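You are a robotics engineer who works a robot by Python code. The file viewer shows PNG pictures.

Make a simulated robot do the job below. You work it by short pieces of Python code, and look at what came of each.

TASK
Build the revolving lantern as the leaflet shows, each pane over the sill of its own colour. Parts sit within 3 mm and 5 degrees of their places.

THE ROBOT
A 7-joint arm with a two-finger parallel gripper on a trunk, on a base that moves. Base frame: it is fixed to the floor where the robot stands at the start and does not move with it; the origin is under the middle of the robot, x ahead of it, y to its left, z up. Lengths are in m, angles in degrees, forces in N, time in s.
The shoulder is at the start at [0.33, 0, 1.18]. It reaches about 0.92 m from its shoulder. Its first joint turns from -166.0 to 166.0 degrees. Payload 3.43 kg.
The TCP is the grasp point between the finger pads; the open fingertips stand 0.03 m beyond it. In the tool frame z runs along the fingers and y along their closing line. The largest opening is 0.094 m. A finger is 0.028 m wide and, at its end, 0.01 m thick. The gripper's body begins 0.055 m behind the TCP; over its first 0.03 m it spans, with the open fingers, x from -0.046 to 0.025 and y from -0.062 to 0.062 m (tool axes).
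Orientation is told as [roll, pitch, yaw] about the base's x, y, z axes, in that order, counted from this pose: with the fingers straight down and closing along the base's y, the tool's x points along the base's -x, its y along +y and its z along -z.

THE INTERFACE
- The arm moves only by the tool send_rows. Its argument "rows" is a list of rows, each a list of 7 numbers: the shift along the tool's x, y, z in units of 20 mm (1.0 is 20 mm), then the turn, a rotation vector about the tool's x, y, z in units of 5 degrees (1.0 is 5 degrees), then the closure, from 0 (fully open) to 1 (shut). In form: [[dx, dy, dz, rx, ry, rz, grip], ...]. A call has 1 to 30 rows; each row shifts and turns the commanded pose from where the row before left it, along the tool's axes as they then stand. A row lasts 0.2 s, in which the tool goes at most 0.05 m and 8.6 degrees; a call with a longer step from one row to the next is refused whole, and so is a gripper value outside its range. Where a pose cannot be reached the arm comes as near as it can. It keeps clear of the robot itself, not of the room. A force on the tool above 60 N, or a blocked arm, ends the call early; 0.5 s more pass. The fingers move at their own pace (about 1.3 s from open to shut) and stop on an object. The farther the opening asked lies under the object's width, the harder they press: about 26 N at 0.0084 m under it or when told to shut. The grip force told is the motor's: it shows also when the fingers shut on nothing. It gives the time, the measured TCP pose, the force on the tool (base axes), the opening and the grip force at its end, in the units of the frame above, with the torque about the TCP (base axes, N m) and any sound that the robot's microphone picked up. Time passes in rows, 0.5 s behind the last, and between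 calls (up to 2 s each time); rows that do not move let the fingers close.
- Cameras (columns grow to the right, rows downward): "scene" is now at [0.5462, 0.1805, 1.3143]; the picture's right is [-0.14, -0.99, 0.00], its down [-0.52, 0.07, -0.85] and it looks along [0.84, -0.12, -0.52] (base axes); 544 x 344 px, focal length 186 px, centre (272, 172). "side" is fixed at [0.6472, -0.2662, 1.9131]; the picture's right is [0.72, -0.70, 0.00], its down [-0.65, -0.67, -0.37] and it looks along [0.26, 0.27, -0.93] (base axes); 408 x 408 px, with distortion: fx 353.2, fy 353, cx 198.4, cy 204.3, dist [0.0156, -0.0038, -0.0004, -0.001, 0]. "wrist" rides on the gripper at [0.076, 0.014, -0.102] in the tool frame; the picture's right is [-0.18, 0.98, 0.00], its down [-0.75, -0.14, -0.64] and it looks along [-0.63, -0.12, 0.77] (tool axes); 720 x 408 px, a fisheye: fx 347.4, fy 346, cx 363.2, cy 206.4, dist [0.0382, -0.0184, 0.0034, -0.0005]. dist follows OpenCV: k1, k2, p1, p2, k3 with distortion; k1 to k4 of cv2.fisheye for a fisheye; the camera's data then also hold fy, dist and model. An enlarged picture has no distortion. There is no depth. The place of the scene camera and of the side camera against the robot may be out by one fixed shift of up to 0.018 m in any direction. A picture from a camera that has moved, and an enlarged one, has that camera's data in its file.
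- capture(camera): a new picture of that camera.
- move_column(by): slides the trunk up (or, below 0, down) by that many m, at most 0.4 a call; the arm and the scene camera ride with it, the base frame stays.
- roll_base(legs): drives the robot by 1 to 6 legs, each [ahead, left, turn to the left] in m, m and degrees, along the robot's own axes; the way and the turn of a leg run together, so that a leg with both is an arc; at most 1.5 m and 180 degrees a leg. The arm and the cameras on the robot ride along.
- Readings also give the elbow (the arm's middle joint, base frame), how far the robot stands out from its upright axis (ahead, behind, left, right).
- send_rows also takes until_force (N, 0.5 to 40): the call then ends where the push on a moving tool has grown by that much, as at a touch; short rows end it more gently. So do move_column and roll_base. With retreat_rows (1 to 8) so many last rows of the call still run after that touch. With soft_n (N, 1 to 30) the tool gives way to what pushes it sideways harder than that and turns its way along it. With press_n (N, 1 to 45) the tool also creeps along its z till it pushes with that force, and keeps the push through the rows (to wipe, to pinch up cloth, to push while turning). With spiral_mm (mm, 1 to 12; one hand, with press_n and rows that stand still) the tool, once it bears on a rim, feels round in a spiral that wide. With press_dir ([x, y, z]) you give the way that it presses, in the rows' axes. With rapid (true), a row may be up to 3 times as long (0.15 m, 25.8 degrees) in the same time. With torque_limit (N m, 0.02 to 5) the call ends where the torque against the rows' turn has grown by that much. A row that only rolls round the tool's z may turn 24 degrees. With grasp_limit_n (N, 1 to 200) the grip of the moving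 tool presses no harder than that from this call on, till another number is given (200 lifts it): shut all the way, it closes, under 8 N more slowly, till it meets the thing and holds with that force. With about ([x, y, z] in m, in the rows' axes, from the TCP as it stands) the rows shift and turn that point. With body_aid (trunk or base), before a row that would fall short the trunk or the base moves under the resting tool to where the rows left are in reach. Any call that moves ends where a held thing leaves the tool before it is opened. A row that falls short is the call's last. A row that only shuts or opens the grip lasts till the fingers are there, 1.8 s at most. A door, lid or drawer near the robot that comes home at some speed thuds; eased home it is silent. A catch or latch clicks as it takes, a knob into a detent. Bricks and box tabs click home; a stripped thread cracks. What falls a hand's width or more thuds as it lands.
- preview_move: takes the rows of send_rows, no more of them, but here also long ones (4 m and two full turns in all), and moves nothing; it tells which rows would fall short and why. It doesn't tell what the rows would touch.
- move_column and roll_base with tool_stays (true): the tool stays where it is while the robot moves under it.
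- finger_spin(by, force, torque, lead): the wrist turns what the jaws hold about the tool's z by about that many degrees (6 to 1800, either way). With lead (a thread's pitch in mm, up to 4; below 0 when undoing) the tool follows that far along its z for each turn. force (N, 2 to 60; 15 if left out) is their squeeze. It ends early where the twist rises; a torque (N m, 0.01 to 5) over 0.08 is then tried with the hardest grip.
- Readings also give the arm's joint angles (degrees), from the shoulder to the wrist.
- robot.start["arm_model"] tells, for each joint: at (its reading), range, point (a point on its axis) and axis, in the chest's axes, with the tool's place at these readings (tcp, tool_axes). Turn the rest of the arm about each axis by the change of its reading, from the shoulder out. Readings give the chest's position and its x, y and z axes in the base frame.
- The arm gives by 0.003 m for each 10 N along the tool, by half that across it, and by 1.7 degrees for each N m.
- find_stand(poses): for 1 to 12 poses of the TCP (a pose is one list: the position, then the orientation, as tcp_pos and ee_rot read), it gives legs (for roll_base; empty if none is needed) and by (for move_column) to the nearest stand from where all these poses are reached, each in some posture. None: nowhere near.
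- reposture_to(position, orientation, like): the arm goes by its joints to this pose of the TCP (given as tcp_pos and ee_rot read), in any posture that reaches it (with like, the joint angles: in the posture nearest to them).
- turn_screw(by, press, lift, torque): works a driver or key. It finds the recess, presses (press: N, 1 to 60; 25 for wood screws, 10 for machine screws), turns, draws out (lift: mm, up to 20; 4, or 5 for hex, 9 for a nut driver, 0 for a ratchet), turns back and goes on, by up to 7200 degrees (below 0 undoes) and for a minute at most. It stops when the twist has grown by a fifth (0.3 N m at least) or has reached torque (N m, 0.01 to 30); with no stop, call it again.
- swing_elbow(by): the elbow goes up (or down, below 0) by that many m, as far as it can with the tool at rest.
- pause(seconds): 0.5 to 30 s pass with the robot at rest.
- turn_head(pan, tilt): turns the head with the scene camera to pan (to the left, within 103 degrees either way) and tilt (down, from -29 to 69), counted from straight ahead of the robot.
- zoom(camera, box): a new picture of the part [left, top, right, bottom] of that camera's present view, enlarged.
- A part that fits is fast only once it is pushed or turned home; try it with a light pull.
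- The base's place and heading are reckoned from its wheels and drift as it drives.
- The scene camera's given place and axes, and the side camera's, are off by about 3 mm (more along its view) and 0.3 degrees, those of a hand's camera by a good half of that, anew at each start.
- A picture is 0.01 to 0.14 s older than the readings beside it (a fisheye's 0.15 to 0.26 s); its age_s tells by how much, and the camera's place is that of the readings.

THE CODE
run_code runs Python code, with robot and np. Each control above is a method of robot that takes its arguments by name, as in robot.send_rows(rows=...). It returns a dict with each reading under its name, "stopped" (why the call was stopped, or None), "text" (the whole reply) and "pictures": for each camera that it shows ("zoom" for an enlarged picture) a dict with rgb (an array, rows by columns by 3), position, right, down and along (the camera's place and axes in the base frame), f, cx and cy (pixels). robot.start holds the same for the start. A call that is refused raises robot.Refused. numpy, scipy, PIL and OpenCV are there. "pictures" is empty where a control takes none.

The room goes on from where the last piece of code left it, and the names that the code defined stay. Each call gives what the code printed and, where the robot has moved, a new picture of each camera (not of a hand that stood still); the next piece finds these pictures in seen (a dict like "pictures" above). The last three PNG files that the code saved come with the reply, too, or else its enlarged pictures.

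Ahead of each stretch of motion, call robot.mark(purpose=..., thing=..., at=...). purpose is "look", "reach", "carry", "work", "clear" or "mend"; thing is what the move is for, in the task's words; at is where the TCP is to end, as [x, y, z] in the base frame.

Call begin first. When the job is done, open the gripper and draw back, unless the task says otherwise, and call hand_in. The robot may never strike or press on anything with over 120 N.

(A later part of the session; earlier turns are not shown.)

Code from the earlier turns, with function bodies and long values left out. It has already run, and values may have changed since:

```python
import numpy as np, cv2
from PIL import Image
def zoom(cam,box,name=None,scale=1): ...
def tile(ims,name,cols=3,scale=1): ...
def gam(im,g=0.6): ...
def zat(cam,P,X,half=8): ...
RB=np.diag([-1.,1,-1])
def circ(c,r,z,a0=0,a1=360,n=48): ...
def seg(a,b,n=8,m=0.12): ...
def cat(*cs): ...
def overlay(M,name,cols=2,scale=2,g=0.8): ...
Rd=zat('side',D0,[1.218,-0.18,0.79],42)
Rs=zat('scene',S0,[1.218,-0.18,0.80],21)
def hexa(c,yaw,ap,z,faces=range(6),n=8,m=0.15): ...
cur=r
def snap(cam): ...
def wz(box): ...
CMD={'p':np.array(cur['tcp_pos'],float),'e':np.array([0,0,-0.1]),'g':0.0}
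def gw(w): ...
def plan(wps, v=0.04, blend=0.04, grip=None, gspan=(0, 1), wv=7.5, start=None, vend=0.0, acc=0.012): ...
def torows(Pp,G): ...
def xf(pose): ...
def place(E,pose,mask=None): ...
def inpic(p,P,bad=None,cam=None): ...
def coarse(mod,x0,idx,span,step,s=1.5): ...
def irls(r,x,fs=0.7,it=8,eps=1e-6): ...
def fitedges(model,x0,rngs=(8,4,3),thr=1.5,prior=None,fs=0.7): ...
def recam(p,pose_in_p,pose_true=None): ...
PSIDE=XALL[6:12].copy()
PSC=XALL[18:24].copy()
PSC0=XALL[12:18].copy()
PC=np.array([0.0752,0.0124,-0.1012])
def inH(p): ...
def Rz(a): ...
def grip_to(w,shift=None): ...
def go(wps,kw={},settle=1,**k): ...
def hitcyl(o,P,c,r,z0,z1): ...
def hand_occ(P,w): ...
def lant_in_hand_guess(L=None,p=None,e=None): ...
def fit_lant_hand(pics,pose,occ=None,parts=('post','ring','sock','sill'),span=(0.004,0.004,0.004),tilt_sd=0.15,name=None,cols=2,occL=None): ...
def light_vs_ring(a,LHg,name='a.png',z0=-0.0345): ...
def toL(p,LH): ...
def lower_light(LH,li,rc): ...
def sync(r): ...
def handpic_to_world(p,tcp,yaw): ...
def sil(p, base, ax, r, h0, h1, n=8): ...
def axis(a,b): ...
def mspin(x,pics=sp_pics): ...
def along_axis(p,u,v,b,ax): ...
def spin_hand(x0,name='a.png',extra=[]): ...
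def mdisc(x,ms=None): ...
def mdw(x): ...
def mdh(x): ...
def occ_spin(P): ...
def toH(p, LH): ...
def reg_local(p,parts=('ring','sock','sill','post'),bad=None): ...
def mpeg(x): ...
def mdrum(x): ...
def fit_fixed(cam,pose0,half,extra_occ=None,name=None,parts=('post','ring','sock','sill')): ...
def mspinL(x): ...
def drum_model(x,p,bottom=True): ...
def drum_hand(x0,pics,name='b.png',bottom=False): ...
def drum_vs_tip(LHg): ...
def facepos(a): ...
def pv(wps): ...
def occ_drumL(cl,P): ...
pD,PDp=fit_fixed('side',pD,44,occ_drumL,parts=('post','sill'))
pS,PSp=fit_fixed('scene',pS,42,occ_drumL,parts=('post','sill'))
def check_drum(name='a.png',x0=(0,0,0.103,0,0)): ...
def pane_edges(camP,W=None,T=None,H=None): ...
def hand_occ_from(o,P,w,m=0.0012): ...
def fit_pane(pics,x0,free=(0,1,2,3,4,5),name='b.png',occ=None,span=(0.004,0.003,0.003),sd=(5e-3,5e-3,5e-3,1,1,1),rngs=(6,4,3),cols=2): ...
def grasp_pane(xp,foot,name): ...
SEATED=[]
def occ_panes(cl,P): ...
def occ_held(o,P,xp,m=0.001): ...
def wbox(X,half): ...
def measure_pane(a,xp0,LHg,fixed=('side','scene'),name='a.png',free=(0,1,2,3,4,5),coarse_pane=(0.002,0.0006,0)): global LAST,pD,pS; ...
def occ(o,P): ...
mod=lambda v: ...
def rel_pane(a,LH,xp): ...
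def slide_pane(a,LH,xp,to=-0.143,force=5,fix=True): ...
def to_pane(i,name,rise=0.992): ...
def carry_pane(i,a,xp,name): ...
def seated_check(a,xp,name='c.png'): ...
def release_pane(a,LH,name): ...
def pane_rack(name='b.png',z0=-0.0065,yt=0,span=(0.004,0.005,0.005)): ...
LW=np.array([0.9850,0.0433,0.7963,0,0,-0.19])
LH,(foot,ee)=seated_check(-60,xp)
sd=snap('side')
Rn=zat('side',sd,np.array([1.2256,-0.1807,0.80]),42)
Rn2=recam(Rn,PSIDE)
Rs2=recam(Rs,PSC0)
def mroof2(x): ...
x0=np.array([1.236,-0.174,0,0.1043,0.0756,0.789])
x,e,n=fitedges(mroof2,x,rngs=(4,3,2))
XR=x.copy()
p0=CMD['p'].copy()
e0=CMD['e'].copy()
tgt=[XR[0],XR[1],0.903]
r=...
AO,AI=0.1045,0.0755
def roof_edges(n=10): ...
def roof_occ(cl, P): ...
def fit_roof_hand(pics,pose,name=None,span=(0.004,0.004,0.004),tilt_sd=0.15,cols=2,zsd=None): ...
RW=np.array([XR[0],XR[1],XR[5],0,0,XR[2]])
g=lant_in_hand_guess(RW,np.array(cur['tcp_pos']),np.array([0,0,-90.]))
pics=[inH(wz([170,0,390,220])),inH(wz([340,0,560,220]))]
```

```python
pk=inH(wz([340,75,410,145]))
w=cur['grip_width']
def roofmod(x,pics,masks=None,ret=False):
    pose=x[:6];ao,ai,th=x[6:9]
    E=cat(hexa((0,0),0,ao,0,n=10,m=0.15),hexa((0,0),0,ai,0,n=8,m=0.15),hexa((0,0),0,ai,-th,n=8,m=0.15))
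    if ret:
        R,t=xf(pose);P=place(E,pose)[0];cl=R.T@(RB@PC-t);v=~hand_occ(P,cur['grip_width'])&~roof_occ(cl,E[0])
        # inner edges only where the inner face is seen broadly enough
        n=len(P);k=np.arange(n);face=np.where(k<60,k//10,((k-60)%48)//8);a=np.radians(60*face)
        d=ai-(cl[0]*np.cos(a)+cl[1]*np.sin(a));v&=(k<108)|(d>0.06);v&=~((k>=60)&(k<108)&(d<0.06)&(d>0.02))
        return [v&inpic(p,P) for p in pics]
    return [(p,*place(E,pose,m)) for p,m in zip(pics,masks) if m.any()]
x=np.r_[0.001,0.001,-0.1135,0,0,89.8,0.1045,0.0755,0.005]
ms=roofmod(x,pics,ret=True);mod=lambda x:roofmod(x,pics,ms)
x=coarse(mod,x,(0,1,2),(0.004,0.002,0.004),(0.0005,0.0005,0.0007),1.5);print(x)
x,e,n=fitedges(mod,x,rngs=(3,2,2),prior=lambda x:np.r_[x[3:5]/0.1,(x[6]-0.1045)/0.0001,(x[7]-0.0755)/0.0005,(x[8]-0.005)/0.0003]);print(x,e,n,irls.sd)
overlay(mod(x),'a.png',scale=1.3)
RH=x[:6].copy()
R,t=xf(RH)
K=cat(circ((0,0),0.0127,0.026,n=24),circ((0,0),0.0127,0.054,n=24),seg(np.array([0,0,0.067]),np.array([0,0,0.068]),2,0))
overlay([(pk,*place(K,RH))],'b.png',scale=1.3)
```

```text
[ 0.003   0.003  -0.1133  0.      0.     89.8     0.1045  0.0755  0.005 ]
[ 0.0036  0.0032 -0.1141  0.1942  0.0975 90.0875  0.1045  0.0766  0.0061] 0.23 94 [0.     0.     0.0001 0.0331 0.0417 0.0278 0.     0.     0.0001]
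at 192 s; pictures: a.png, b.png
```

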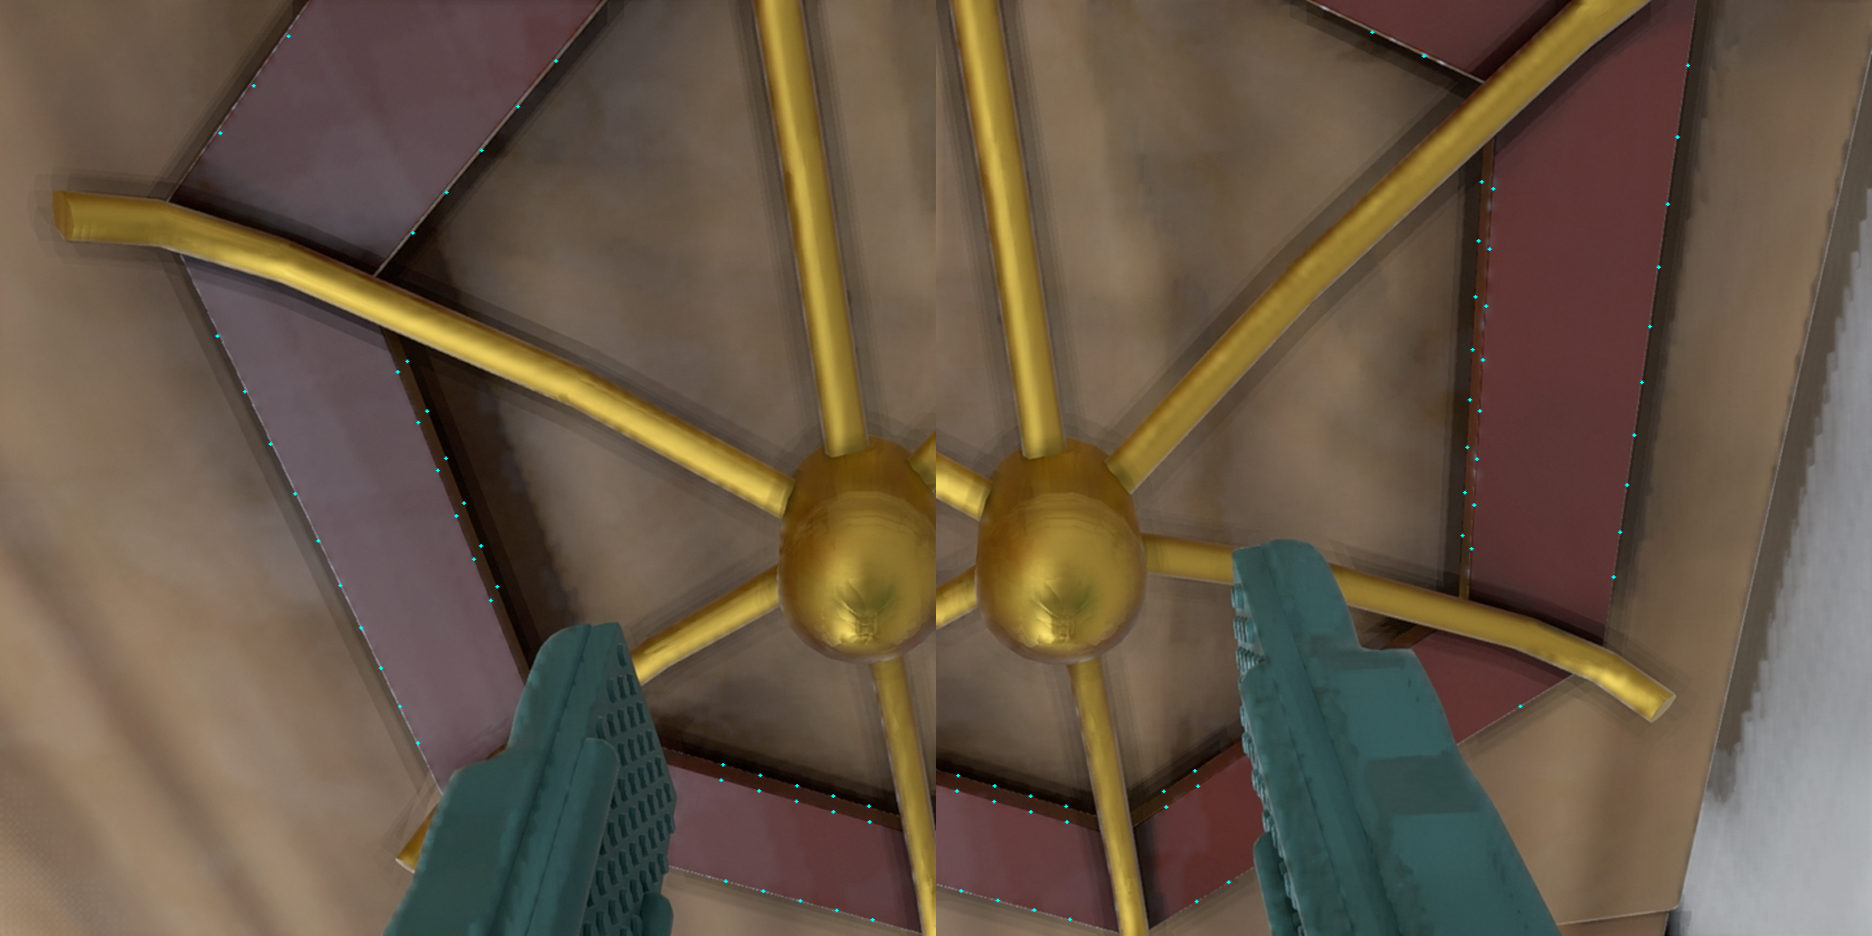

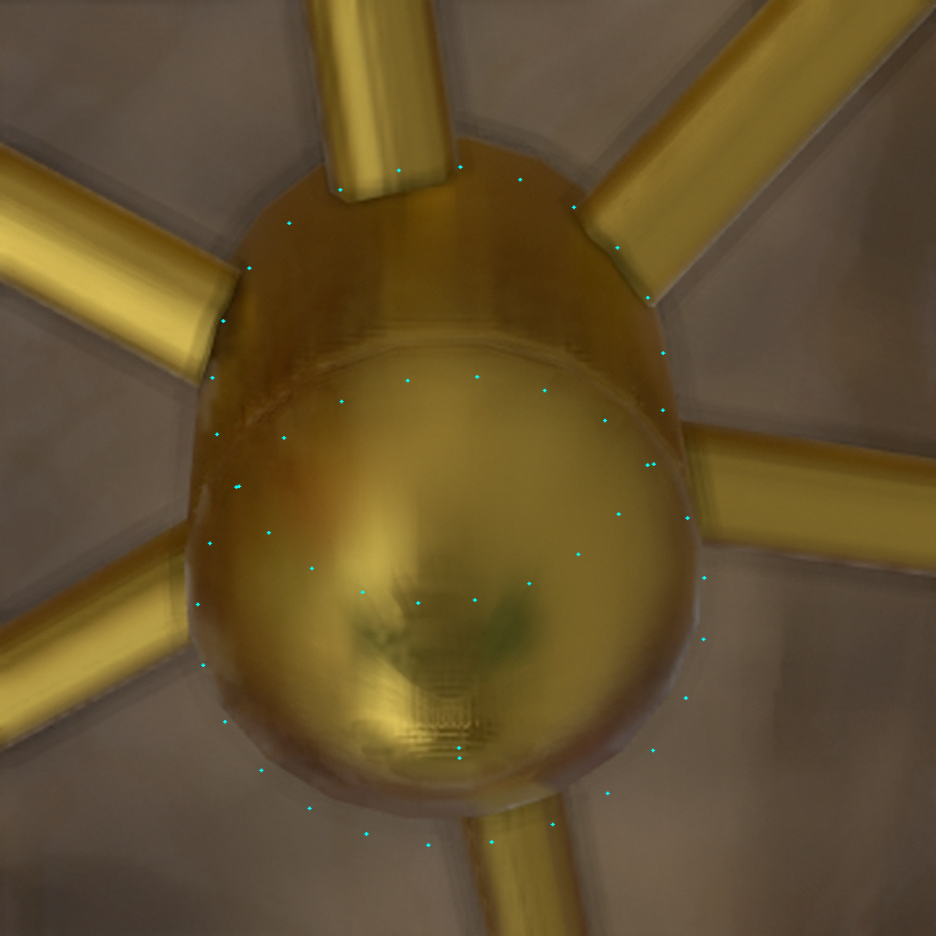

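```python
def ribs(p,z0,z1,rr,r0=0.017,r1=0.05,ks=range(6)):
    out=[]
    for k in ks:
        a=np.radians(30+60*k);d=np.array([np.cos(a),np.sin(a),0]);A_=d*0.0127+[0,0,z0];B_=d*0.055+[0,0,z1];ax=(B_-A_)/np.linalg.norm(B_-A_)
        out.append(sil(p,A_,ax,rr,0.006,0.036,5))
    return cat(*out)
def knob(p,r,z0,z1): return sil(p,np.zeros(3),np.array([0,0,1.]),r,z0,z1,5)
Sr=toL(Rs2,RW);Dr=toL(Rn2,RW)
Ring=lambda ao,ai,th:cat(hexa((0,0),0,ao,0,n=10,m=0.15),hexa((0,0),0,ai,0,n=8,m=0.15),hexa((0,0),0,ai,-th,n=8,m=0.15))
def full(x,ret=False):
    pose=x[:6];z0,z1,rr,rk=x[9:13];M=roofmod(x[:9],pics,ms)
    for p,ks in zip(pics,([0,1],[5,0] )):
        pass
    for p in pics:
        q=toL(p,pose);E=ribs(q,z0,z1,rr,ks=RK);P,Tn=place(E,pose);M.append((p,P,Tn))
    q=toL(pk,pose);M.append((pk,*place(knob(q,rk,0.040,0.048),pose)))
    M.append((Sr,*ribs(Sr,z0,z1,rr,ks=[2,3,4,5][:4])));M.append((Dr,*ribs(Dr,z0,z1,rr,ks=[0,1,2,3,4,5])))
    return M
RK=[0,1,2]
x=np.r_[0.003,0.003,-0.1135,0,0,90,0.1045,0.0755,0.005,0.031,0.019,0.003,0.013]
x=coarse(lambda x:full(x)[-2:],x,(9,10),(0.005,0.006),(0.001,0.001),1.5);print(x)
x,e,n=fitedges(full,x,rngs=(4,3,2),prior=lambda x:np.r_[x[3:5]/0.1,(x[6]-0.1045)/0.0001,(x[7]-0.0755)/0.0001,(x[8]-0.005)/0.0001]);print(x,e,n,irls.sd)
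overlay(full(x),'a.png',scale=1,cols=3)
XF=x.copy()
```

```text
[ 0.003   0.003  -0.1135  0.      0.     90.      0.1045  0.0755  0.005   0.029   0.013   0.003   0.013 ]
[ 0.0028  0.0031 -0.1142 -0.1949  0.0023 89.9137  0.1045  0.0762  0.005   0.0299  0.0109  0.0032  0.013 ] 0.41 247 [0.0001 0.     0.0001 0.0444 0.0196 0.0328 0.0001 0.0001 0.0001 0.0002 0.0002 0.     0.    ]
at 192 s; pictures: none, as the robot has not moved
```

View a.png

```text
The path a.png is not an absolute path, it should start with `/`. Maybe you meant /a.png?
```

```python
import os
print(os.getcwd())
overlay(full(XF),'d.png',scale=1,cols=3)
```

```text
/workdir/runs/start0
at 192 s; pictures: none, as the robot has not moved
```

```python
print([(f,os.path.getsize(f)) for f in os.listdir('.') if f.endswith('png')][:20])
M=full(XF)
overlay([m for m in M if m[0] in pics] if False else M[:4],'a.png',scale=1,cols=2)
overlay(M[-2:],'b.png',scale=1.5,cols=2)
overlay(M[-3:-2],'c.png',scale=1,cols=1)
```

```text
[('a.png', 2166586), ('c.png', 872224), ('d.png', 2166586), ('b.png', 770082)]
at 192 s; pictures: a.png, b.png, c.png
```

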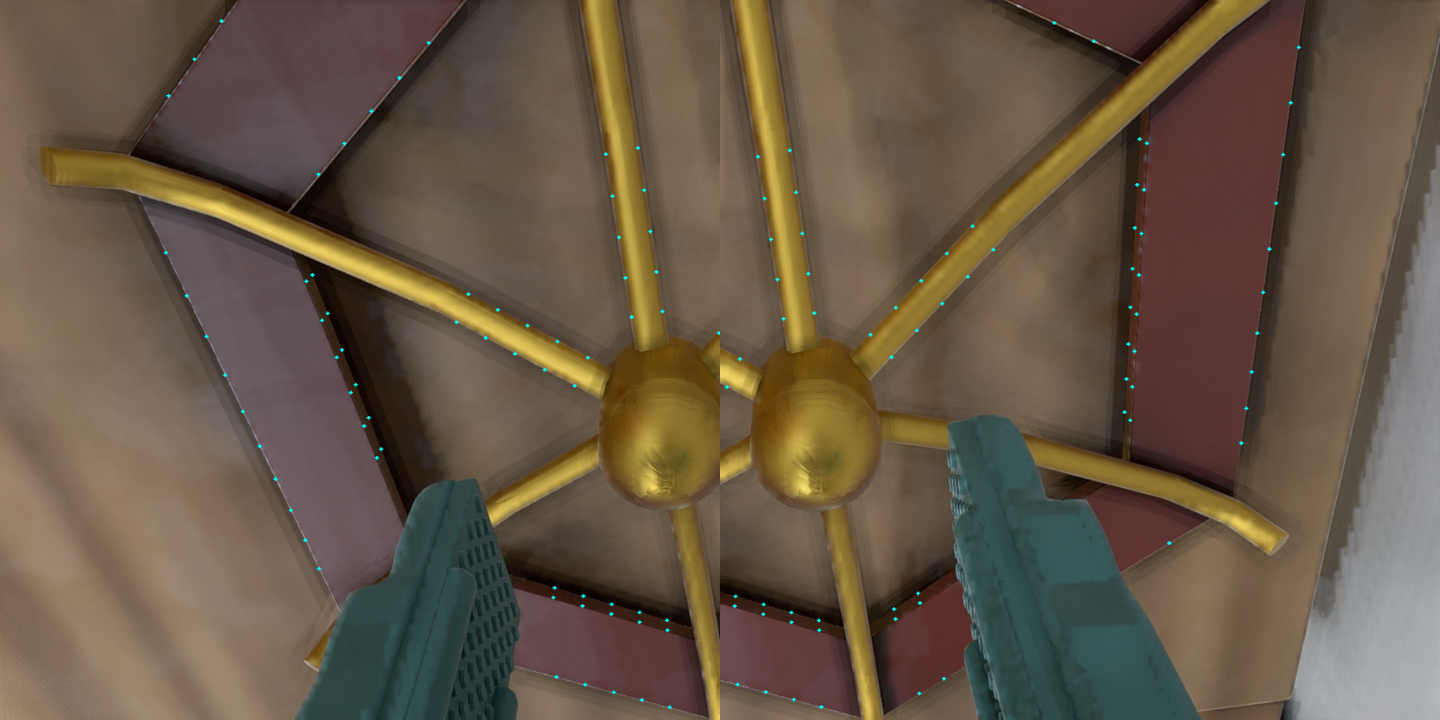

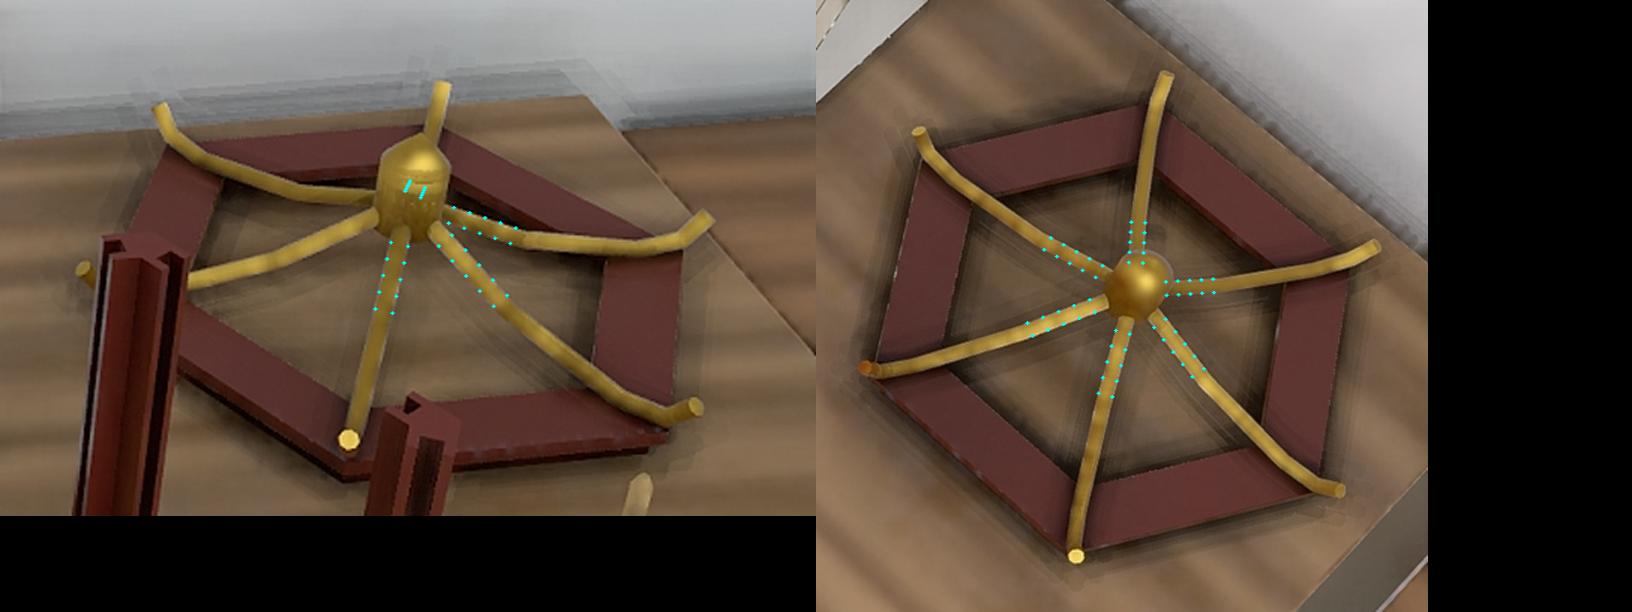

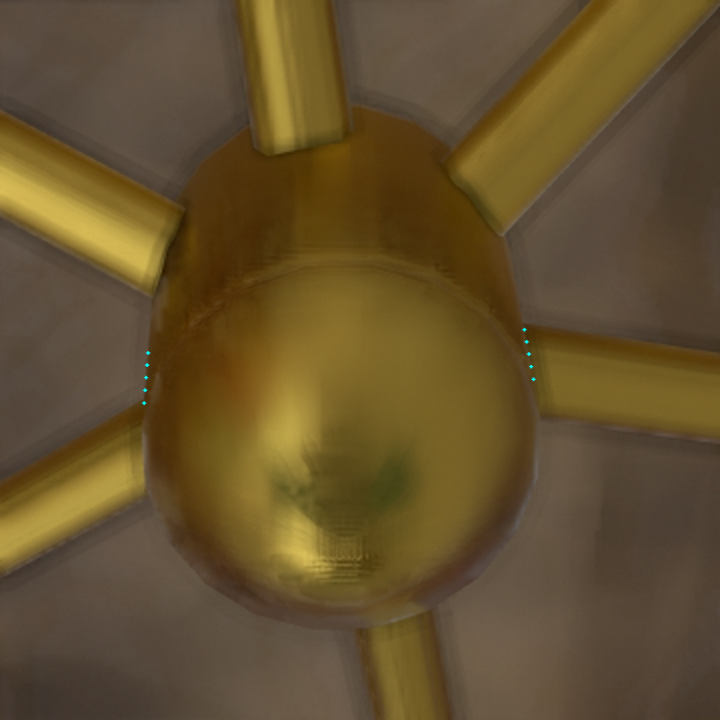

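```python
RH=XF[:6].copy()
d=Rz(CMD['e'][2])@np.array([RH[0],RH[1],0])
tgt=CMD['p']+d+[0,0,-0.046]
robot.mark(purpose='reach',thing='roof',at=tgt.tolist())
r=go([[*(CMD['p']+d+[0,0,-0.02]),-90],[*tgt,-90]],blend=0.012,v=0.015,acc=0.006,grip=gw(0.04),gspan=(0.3,1),settle=1)
if r is not None and not r['stopped']:
    r=grip_to(0)
    print(r['text'])
pics=[inH(wz([110,0,370,260])),inH(wz([350,0,610,260]))]
tile([gam(p['rgb'],0.8) for p in pics],'a.png',cols=2)
```

```text
stop: None | t 194.5 tcp [1.2356, -0.1751, 0.8582] [0.2, 0.2, -90.0] F [-0.7, 0.7, -0.3] M [-0.03, 0.02, -0.02] w 0.04 gf 0.1
   q [-0.3, 66.8, 76.7, 20.9, -69.0, -72.8, 68.9] elbow [0.9547, -0.0379, 1.1713] chest [0.6115, -0.0006, 1.3107] base [0.2823, -0.0021, 0.1]
   > joints allow a turn about the tool's z of: [100.0, -240.0]
   rows 7 err mm [-3.   0.6  1.2]
stop: None | t 195.2 tcp [1.2358, -0.1752, 0.8587] [0.2, 0.2, -90.0] F [-1.0, -0.3, -0.6] M [-0.03, 0.1, 0.01] w 0.0249 gf 25.8
   q [-0.3, 66.8, 76.7, 20.8, -69.0, -72.9, 69.0] elbow [0.9562, -0.0366, 1.173] chest [0.6115, -0.0006, 1.3107] base [0.2822, -0.002, 0.1]
   > mean force: [-0.1, 0.01, -0.21]
   > joints allow a turn about the tool's z of: [100.0, -240.0]
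   rows 1 err mm [-2.8  0.5  1.7]
clock: 195.2
tcp_pos: [1.2358, -0.1752, 0.8587]
ee_rot: [0.2, 0.2, -90.0]
contact_force: [-1.0, -0.3, -0.6]
mean force: [-0.1, 0.01, -0.21]
moment: [-0.03, 0.1, 0.01]
grip_width: 0.0249
grip_force: 25.8
joint angles: [-0.3, 66.8, 76.7, 20.8, -69.0, -72.9, 69.0]
elbow: [0.9562, -0.0366, 1.173]
joints allow a turn about the tool's z of: [100.0, -240.0]
trunk travel left (down, up): [-0.505, 0.105]
robot x, y, heading: [0.2822, -0.002, 0.1]
stands out: [1.026, 0.45, 0.29, 0.29]
chest position: [0.6115, -0.0006, 1.3107]
chest axes: [[1.0, -0.0022, -0.0003], [0.0022, 1.0, 0.0], [0.0003, 0.0, 1.0]]
head pan, tilt: [-20.0, 65.9]
at 195 s; pictures: scene, wrist, side, a.png
```

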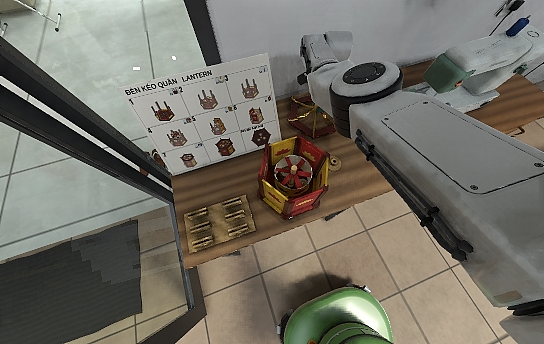

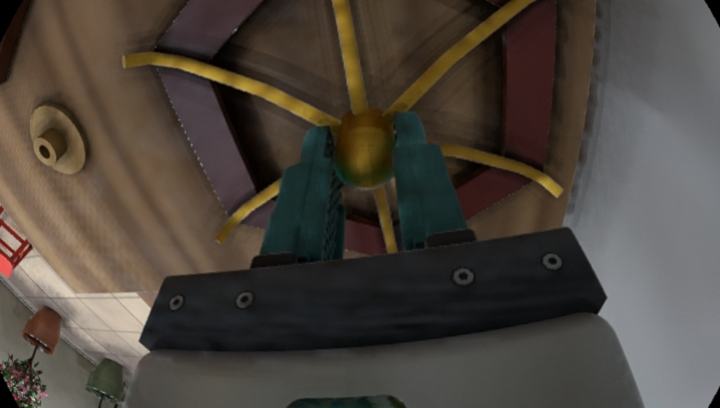

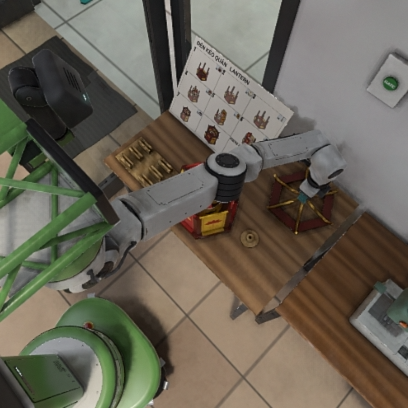

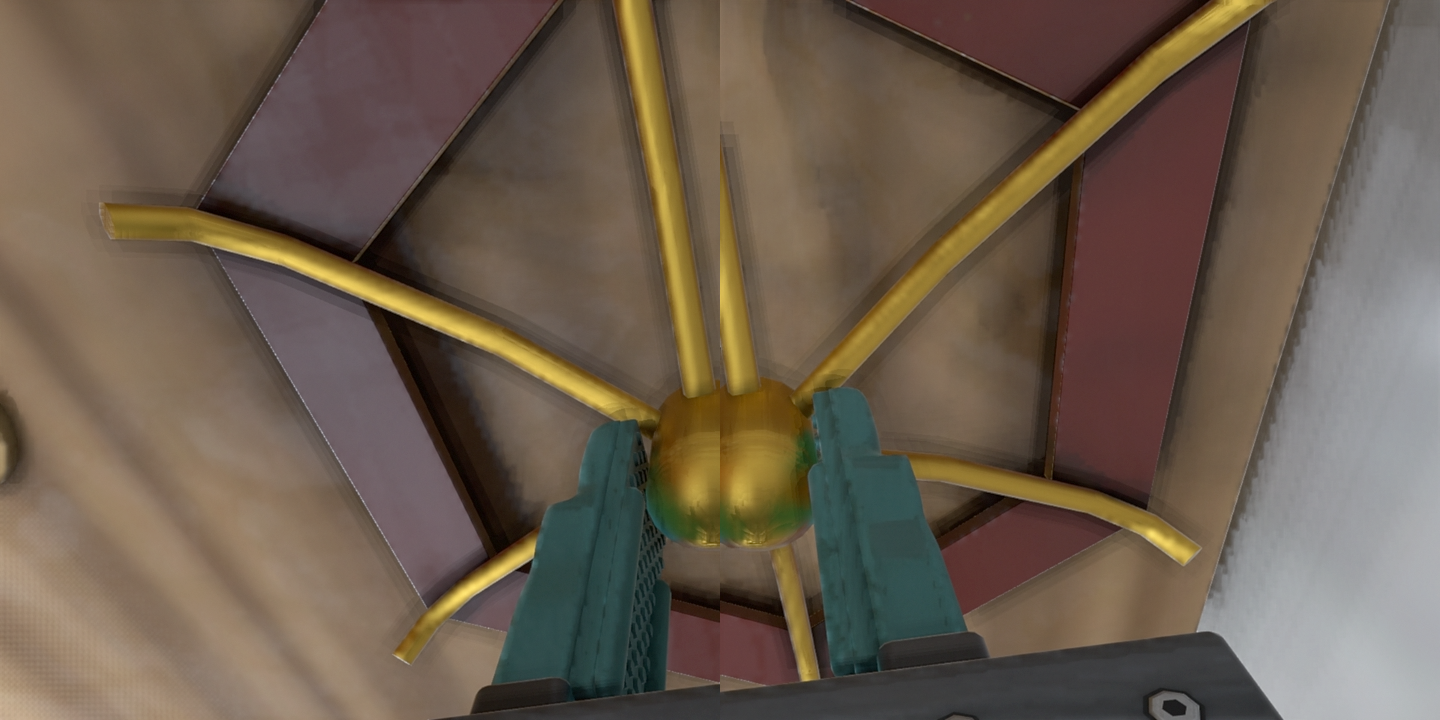

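```python
RD=XF[6:].copy()
def roof_fit(pose,name='a.png',tilt_sd=0.3,span=(0.002,0.002,0.002),tspan=None):
    pics=[inH(wz([110,0,370,260])),inH(wz([350,0,610,260]))]
    x=np.r_[pose,RD[:3]];ms=roofmod(x,pics,ret=True)
    def mod(pose):
        M=roofmod(np.r_[pose,RD[:3]],pics,ms)
        for p in pics:
            q=toL(p,pose);P,Tn=place(ribs(q,RD[3],RD[4],RD[5],ks=[0,1,2]),pose);v=~hand_occ(P,cur['grip_width'])&inpic(p,P)
            M.append((p,P[v],Tn[v]))
        return M
    if span is not None: pose=coarse(mod,pose,(0,1,2),span,(0.0005,0.0005,0.0007),1.5)
    if tspan is not None: pose=coarse(mod,pose,(3,4,5),(tspan,)*3,(0.4,)*3,1.5)
    t0=pose[3:5].copy()
    pose,e,n=fitedges(mod,pose,rngs=(4,3,2),prior=lambda x:(x[3:5]-t0)/tilt_sd)
    print('roof in hand',pose,'res',e,n,'sd',np.round(irls.sd*[1e3,1e3,1e3,1,1,1],2))
    if name: overlay(mod(pose),name,scale=1)
    return pose
RH=roof_fit(np.array([0,0,-0.068,0,0,90.]))
p0=CMD['p'].copy()
WP=[[p0[0],p0[1],1.045,-90],[1.03,-0.165,1.045,-90],[LW[0],LW[1],1.040,-90]]
Pp,G=plan(WP,blend=[0.08,0.10],v=0.03,acc=0.008)
dl=np.hypot(np.maximum(1.165-Pp[:,0],0),np.maximum(0.005-Pp[:,1],0))-0.137
dc=np.hypot(Pp[:,0]-LW[0],Pp[:,1]-LW[1])
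print(len(Pp));print(np.c_[Pp[:,:3],dl,dc,Pp[:,2]+RH[2]-0.013-0.9363])
print(robot.preview_move(rows=torows(Pp[:30],G[:30]))['text'][:300])
```

```text
Traceback (most recent call last):
  File "code111", line 14, in roof_fit
    pose,e,n=fitedges(mod,pose,rngs=(4,3,2),prior=lambda x:(x[3:5]-t0)/tilt_sd)
             ~~~~~~~~^^^^^^^^^^^^^^^^^^^^^^^^^^^^^^^^^^^^^^^^^^^^^^^^^^^^^^^^^^
  File "code29", line 19, in fitedges
    x=irls(r,x,fs)
  File "code29", line 5, in irls
    f=r(x); J=np.stack([(r(x+eps*np.eye(len(x))[i])-f)/eps for i in range(len(x))],1) if k%3==0 else J
  File "code29", line 16, in r
    out=[(((proj(m[3] if len(m)>3 else m[0],m[1])-e[0])*e[1]).sum(1))[e[2]] for m,e in zip(model(x),E)]
            ~~~~~~~~~~~~~~~~~~~~~~~~~~~~~~~~~~~~~^~~~~
ValueError: operands could not be broadcast together with shapes (14,2) (13,2)
at 195 s; pictures: 497_zoom.png, 498_zoom.png
```

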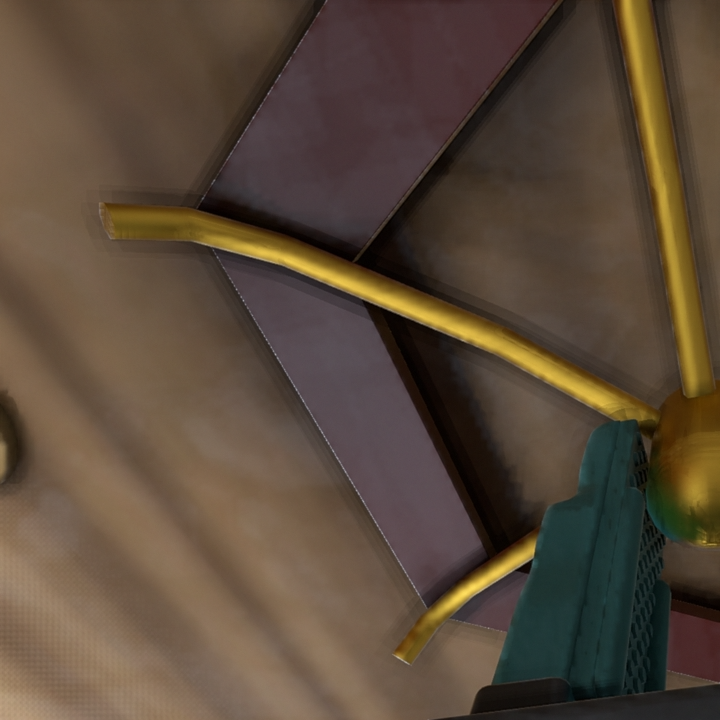

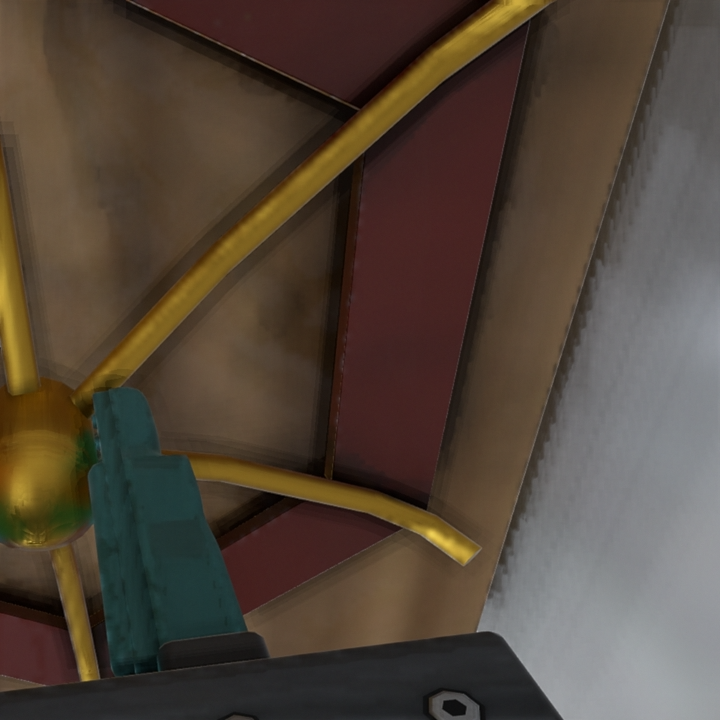

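```python
def roof_fit(pose,name='a.png',tilt_sd=0.3,span=(0.002,0.002,0.002),tspan=None):
    pics=[inH(wz([110,0,370,260])),inH(wz([350,0,610,260]))]
    x=np.r_[pose,RD[:3]];ms=roofmod(x,pics,ret=True)
    rb=lambda p,pose:place(ribs(toL(p,pose),RD[3],RD[4],RD[5],ks=[0,1,2]),pose)
    vs=[~hand_occ(rb(p,pose)[0],cur['grip_width'])&inpic(p,rb(p,pose)[0]) for p in pics]
    def mod(pose):
        M=roofmod(np.r_[pose,RD[:3]],pics,ms)
        for p,v in zip(pics,vs):
            P,Tn=rb(p,pose);M.append((p,P[v],Tn[v]))
        return M
    if span is not None: pose=coarse(mod,pose,(0,1,2),span,(0.0005,0.0005,0.0007),1.5)
    if tspan is not None: pose=coarse(mod,pose,(3,4,5),(tspan,)*3,(0.4,)*3,1.5)
    t0=pose[3:5].copy()
    pose,e,n=fitedges(mod,pose,rngs=(4,3,2),prior=lambda x:(x[3:5]-t0)/tilt_sd)
    print('roof in hand',pose,'res',e,n,'sd',np.round(irls.sd*[1e3,1e3,1e3,1,1,1],2))
    if name: overlay(mod(pose),name,scale=1)
    return pose
RH=roof_fit(np.array([0,0,-0.068,0,0,90.]))
p0=CMD['p'].copy()
WP=[[p0[0],p0[1],1.045,-90],[1.03,-0.165,1.045,-90],[LW[0],LW[1],1.040,-90]]
Pp,G=plan(WP,blend=[0.08,0.10],v=0.03,acc=0.008)
dl=np.hypot(np.maximum(1.165-Pp[:,0],0),np.maximum(0.005-Pp[:,1],0))-0.137
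dc=np.hypot(Pp[:,0]-LW[0],Pp[:,1]-LW[1])
print(len(Pp));print(np.c_[Pp[:,:3],dl,dc,Pp[:,2]+RH[2]-0.013-0.9363])
print(robot.preview_move(rows=torows(Pp[:30],G[:30]))['text'][:300])
```

```text
roof in hand [-0.0009 -0.0003 -0.0672 -0.3109  0.2016 89.9093] res 0.38 111 sd [0.03 0.03 0.04 0.05 0.03 0.04]
23
[[ 1.2386 -0.1757  0.8624  0.0437  0.3351 -0.1541]
 [ 1.2386 -0.1757  0.8756  0.0437  0.3351 -0.1409]
 [ 1.2386 -0.1757  0.8965  0.0437  0.3351 -0.1199]
 [ 1.2386 -0.1757  0.9252  0.0437  0.3351 -0.0912]
 [ 1.2386 -0.1757  0.9543  0.0437  0.3351 -0.0622]
 [ 1.2372 -0.1756  0.9833  0.0436  0.334  -0.0332]
 [ 1.2288 -0.1752  1.011   0.0432  0.3274 -0.0055]
 [ 1.2095 -0.1742  1.0322  0.0422  0.3126  0.0157]
 [ 1.1827 -0.1728  1.0427  0.0408  0.2929  0.0263]
 [ 1.1538 -0.1714  1.045   0.0397  0.273   0.0285]
 [ 1.1247 -0.1696  1.045   0.0422  0.2547  0.0285]
 [ 1.096  -0.1652  1.0449  0.0466  0.2362  0.0284]
 [ 1.0689 -0.1548  1.0447  0.0494  0.2151  0.0282]
 [ 1.0454 -0.1379  1.0443  0.0493  0.191   0.0278]
 [ 1.0273 -0.1152  1.0438  0.0458  0.1641  0.0273]
 [ 1.0151 -0.0889  1.0432  0.0399  0.1356  0.0267]
 [ 1.0075 -0.0609  1.0425  0.0337  0.1066  0.026 ]
 [ 1.0014 -0.0325  1.0418  0.0309  0.0775  0.0253]
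 [ 0.9955 -0.0052  1.0412  0.0328  0.0496  0.0247]
 [ 0.9909  0.016   1.0407  0.0371  0.0279  0.0242]
 [ 0.9876  0.0312  1.0403  0.0404  0.0124  0.0238]
 [ 0.9857  0.0403  1.0401  0.0423  0.0031  0.0236]
 [ 0.985   0.0433  1.04    0.043   0.      0.0235]]
every row is in reach
at 195 s; pictures: scene, wrist, side, a.png
```

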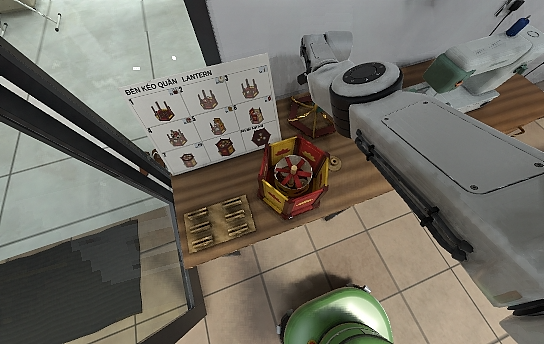

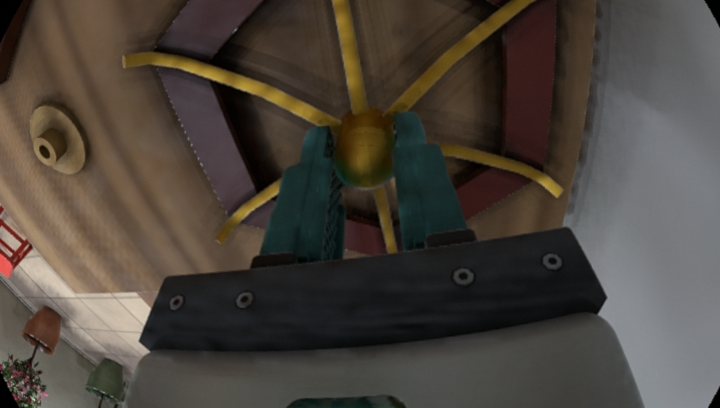

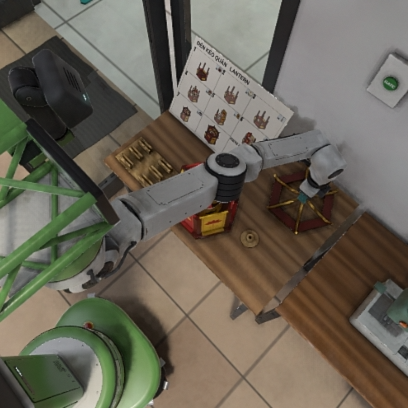

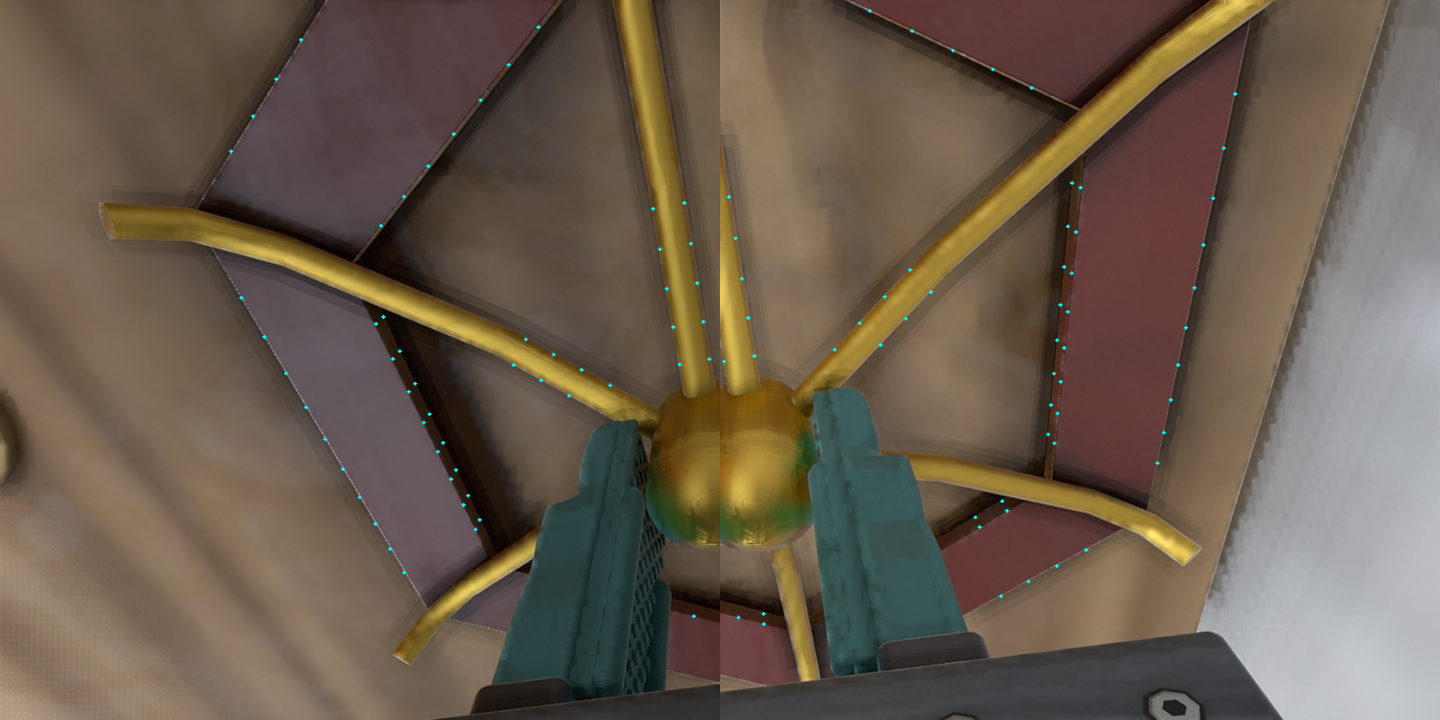

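```python
off=Rz(-90)@np.array([RH[0],RH[1],0])
WP=[[p0[0],p0[1],0.895,-90],[1.185,-0.175,1.045,-90],[1.02,-0.165,1.045,-90],[LW[0]-off[0],LW[1]-off[1],1.034,-90]]
Pp,G=plan(WP,blend=[0.03,0.06,0.10],v=0.03,acc=0.008)
dl=np.hypot(np.maximum(1.165-Pp[:,0],0),np.maximum(0.005-Pp[:,1],0))-0.137
dc=np.hypot(Pp[:,0]-LW[0],Pp[:,1]-LW[1]);cl=Pp[:,2]+RH[2]-0.013-0.9363
print(len(Pp),dl.min(),cl[dc<0.265].min(),cl[(dc<0.265)&(dc>0.05)].min())
assert dl.min()>0.025 and cl[dc<0.265].min()>0.015
robot.mark(purpose='carry',thing='roof',at=[float(LW[0]),float(LW[1]),1.008])
r=go(WP,blend=[0.03,0.06,0.10],v=0.03,acc=0.008,settle=2)
print(r['text'])
RH=roof_fit(RH,tspan=1.2)
```

```text
22 0.03449816556356816 0.017519681553213373 0.020155338341501516
stop: None | t 200.1 tcp [0.9818, 0.0413, 1.0336] [0.2, 0.2, -90.0] F [-0.2, -0.4, -1.1] M [-0.01, 0.0, -0.02] w 0.0248 gf 26.2
   q [-66.0, 73.3, 89.1, 116.5, -75.0, -98.1, 40.7] elbow [0.7909, 0.3082, 1.202] chest [0.6107, -0.0005, 1.3088] base [0.2822, -0.002, 0.1]
   > mean force: [-0.11, -0.13, -1.29]
   > joints allow a turn about the tool's z of: [120.0, -220.0]
   rows 24 err mm [-3.5 -1.1 -0.4]
clock: 200.1
tcp_pos: [0.9818, 0.0413, 1.0336]
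ee_rot: [0.2, 0.2, -90.0]
contact_force: [-0.2, -0.4, -1.1]
mean force: [-0.11, -0.13, -1.29]
moment: [-0.01, 0.0, -0.02]
grip_width: 0.0248
grip_force: 26.2
joint angles: [-66.0, 73.3, 89.1, 116.5, -75.0, -98.1, 40.7]
elbow: [0.7909, 0.3082, 1.202]
joints allow a turn about the tool's z of: [120.0, -220.0]
trunk travel left (down, up): [-0.505, 0.105]
robot x, y, heading: [0.2822, -0.002, 0.1]
stands out: [0.8, 0.45, 0.39, 0.29]
chest position: [0.6107, -0.0005, 1.3088]
chest axes: [[1.0, -0.0022, -0.0002], [0.0022, 1.0, -0.0001], [0.0002, 0.0001, 1.0]]
head pan, tilt: [-20.0, 65.9]
roof in hand [-0.0007 -0.0001 -0.0675 -0.2833  0.4589 89.9341] res 0.73 110 sd [0.06 0.05 0.08 0.1  0.07 0.08]
at 200 s; pictures: scene, wrist, side, a.png
```

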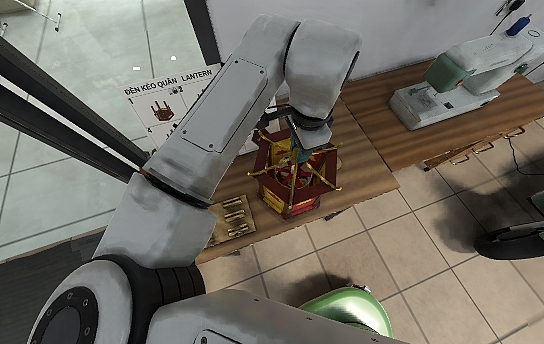

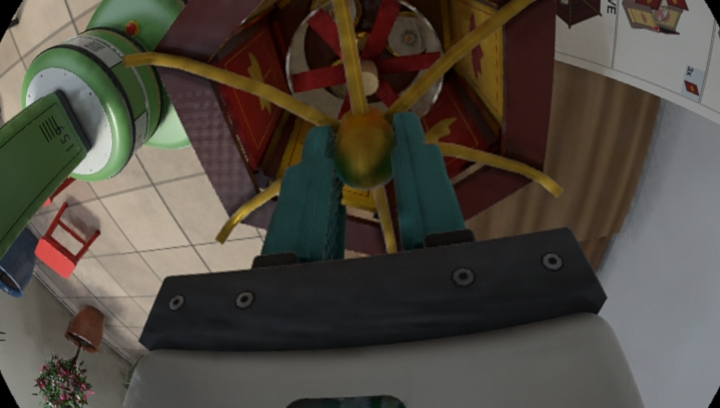

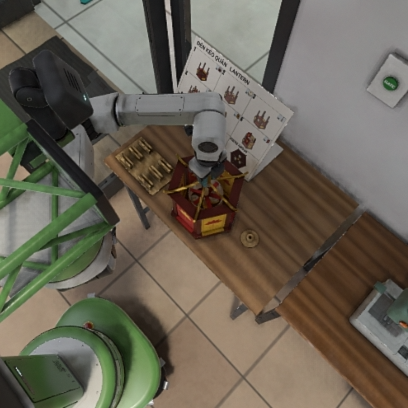

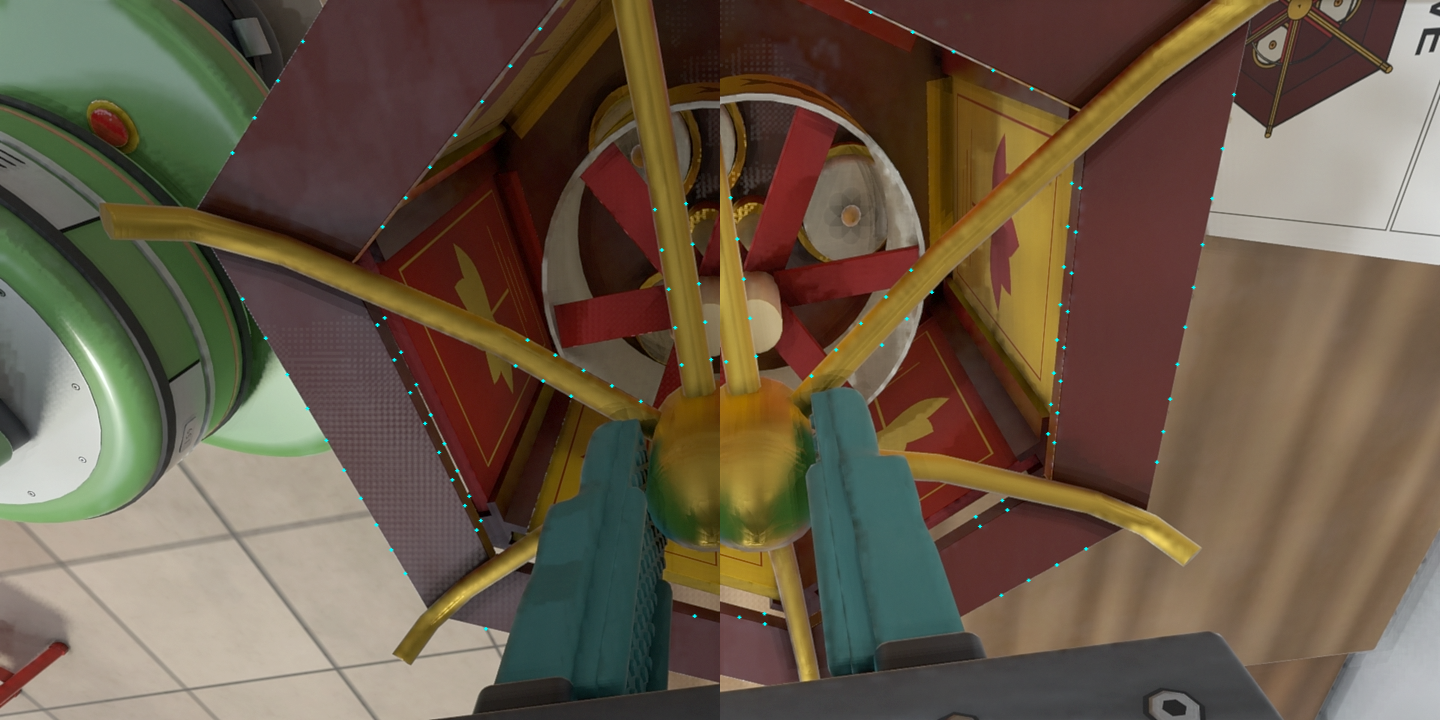

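```python
print(SEATED)
def hexr(P):
    a=np.radians(60*np.arange(6));return (P[:,:2]@np.stack([np.cos(a),np.sin(a)])).max(1)
def occ_roof(o,P,pose,m=0.002):
    R,t=xf(pose);o=R.T@(o-t);Q=(P-t)@R;out=np.zeros(len(P),bool)
    for z,lo,hi in((0,0.0755,0.1045),(-0.005,0.0755,0.1045),(-0.013,0.094,0.099)):
        s=(z-o[2])/(Q[:,2]-o[2]);X=o+s[:,None]*(Q-o);h=hexr(X);out|=(s<1)&(h>lo-m)&(h<hi+m)
    out|=hitcyl(o,Q,(0,0),0.0145,0.022,0.069)
    prof=[(0.0127,0.030),(0.055,0.011),(0.10,0.003),(0.12,0.004),(0.136,0.014)]
    rr=np.linspace(0.0127,0.136,60);zz=np.interp(rr,*zip(*prof))
    D=Q-o;L=np.linalg.norm(D,axis=1);D/=L[:,None]
    for k in range(6):
        a=np.radians(30+60*k);S=np.c_[rr*np.cos(a),rr*np.sin(a),zz]-o
        al=D@S.T;d2=(S**2).sum(1)[None]-al**2;out|=((d2<(0.0032+m)**2)&(al<L[:,None])).any(1)
    return out
g=lant_in_hand_guess(p=np.array(cur['tcp_pos']),e=np.array([0,0,-90.]));print(g)
pics=[inH(wz([200,0,380,180])),inH(wz([350,0,530,180])),inH(wz([230,110,350,230])),inH(wz([400,110,520,230]))]
LH=fit_lant_hand(pics,g,occ=lambda P:occ_roof(RB@PC,P,RH),occL=lambda cl,P:occ_drumL(cl,P)|occ_panes(cl,P),parts=('post','sill'),name='a.png')
```

```text
[0, -120, 120, 60, 180, -60]
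[-0.002   0.0032 -0.2373  0.      0.     89.81  ]
lantern in hand [-0.0002  0.0001 -0.2372  0.322  -0.0234 89.8746] res 0.24 46 sd [0.04 0.02 0.03 0.02 0.02 0.02]
at 200 s; pictures: a.png
```

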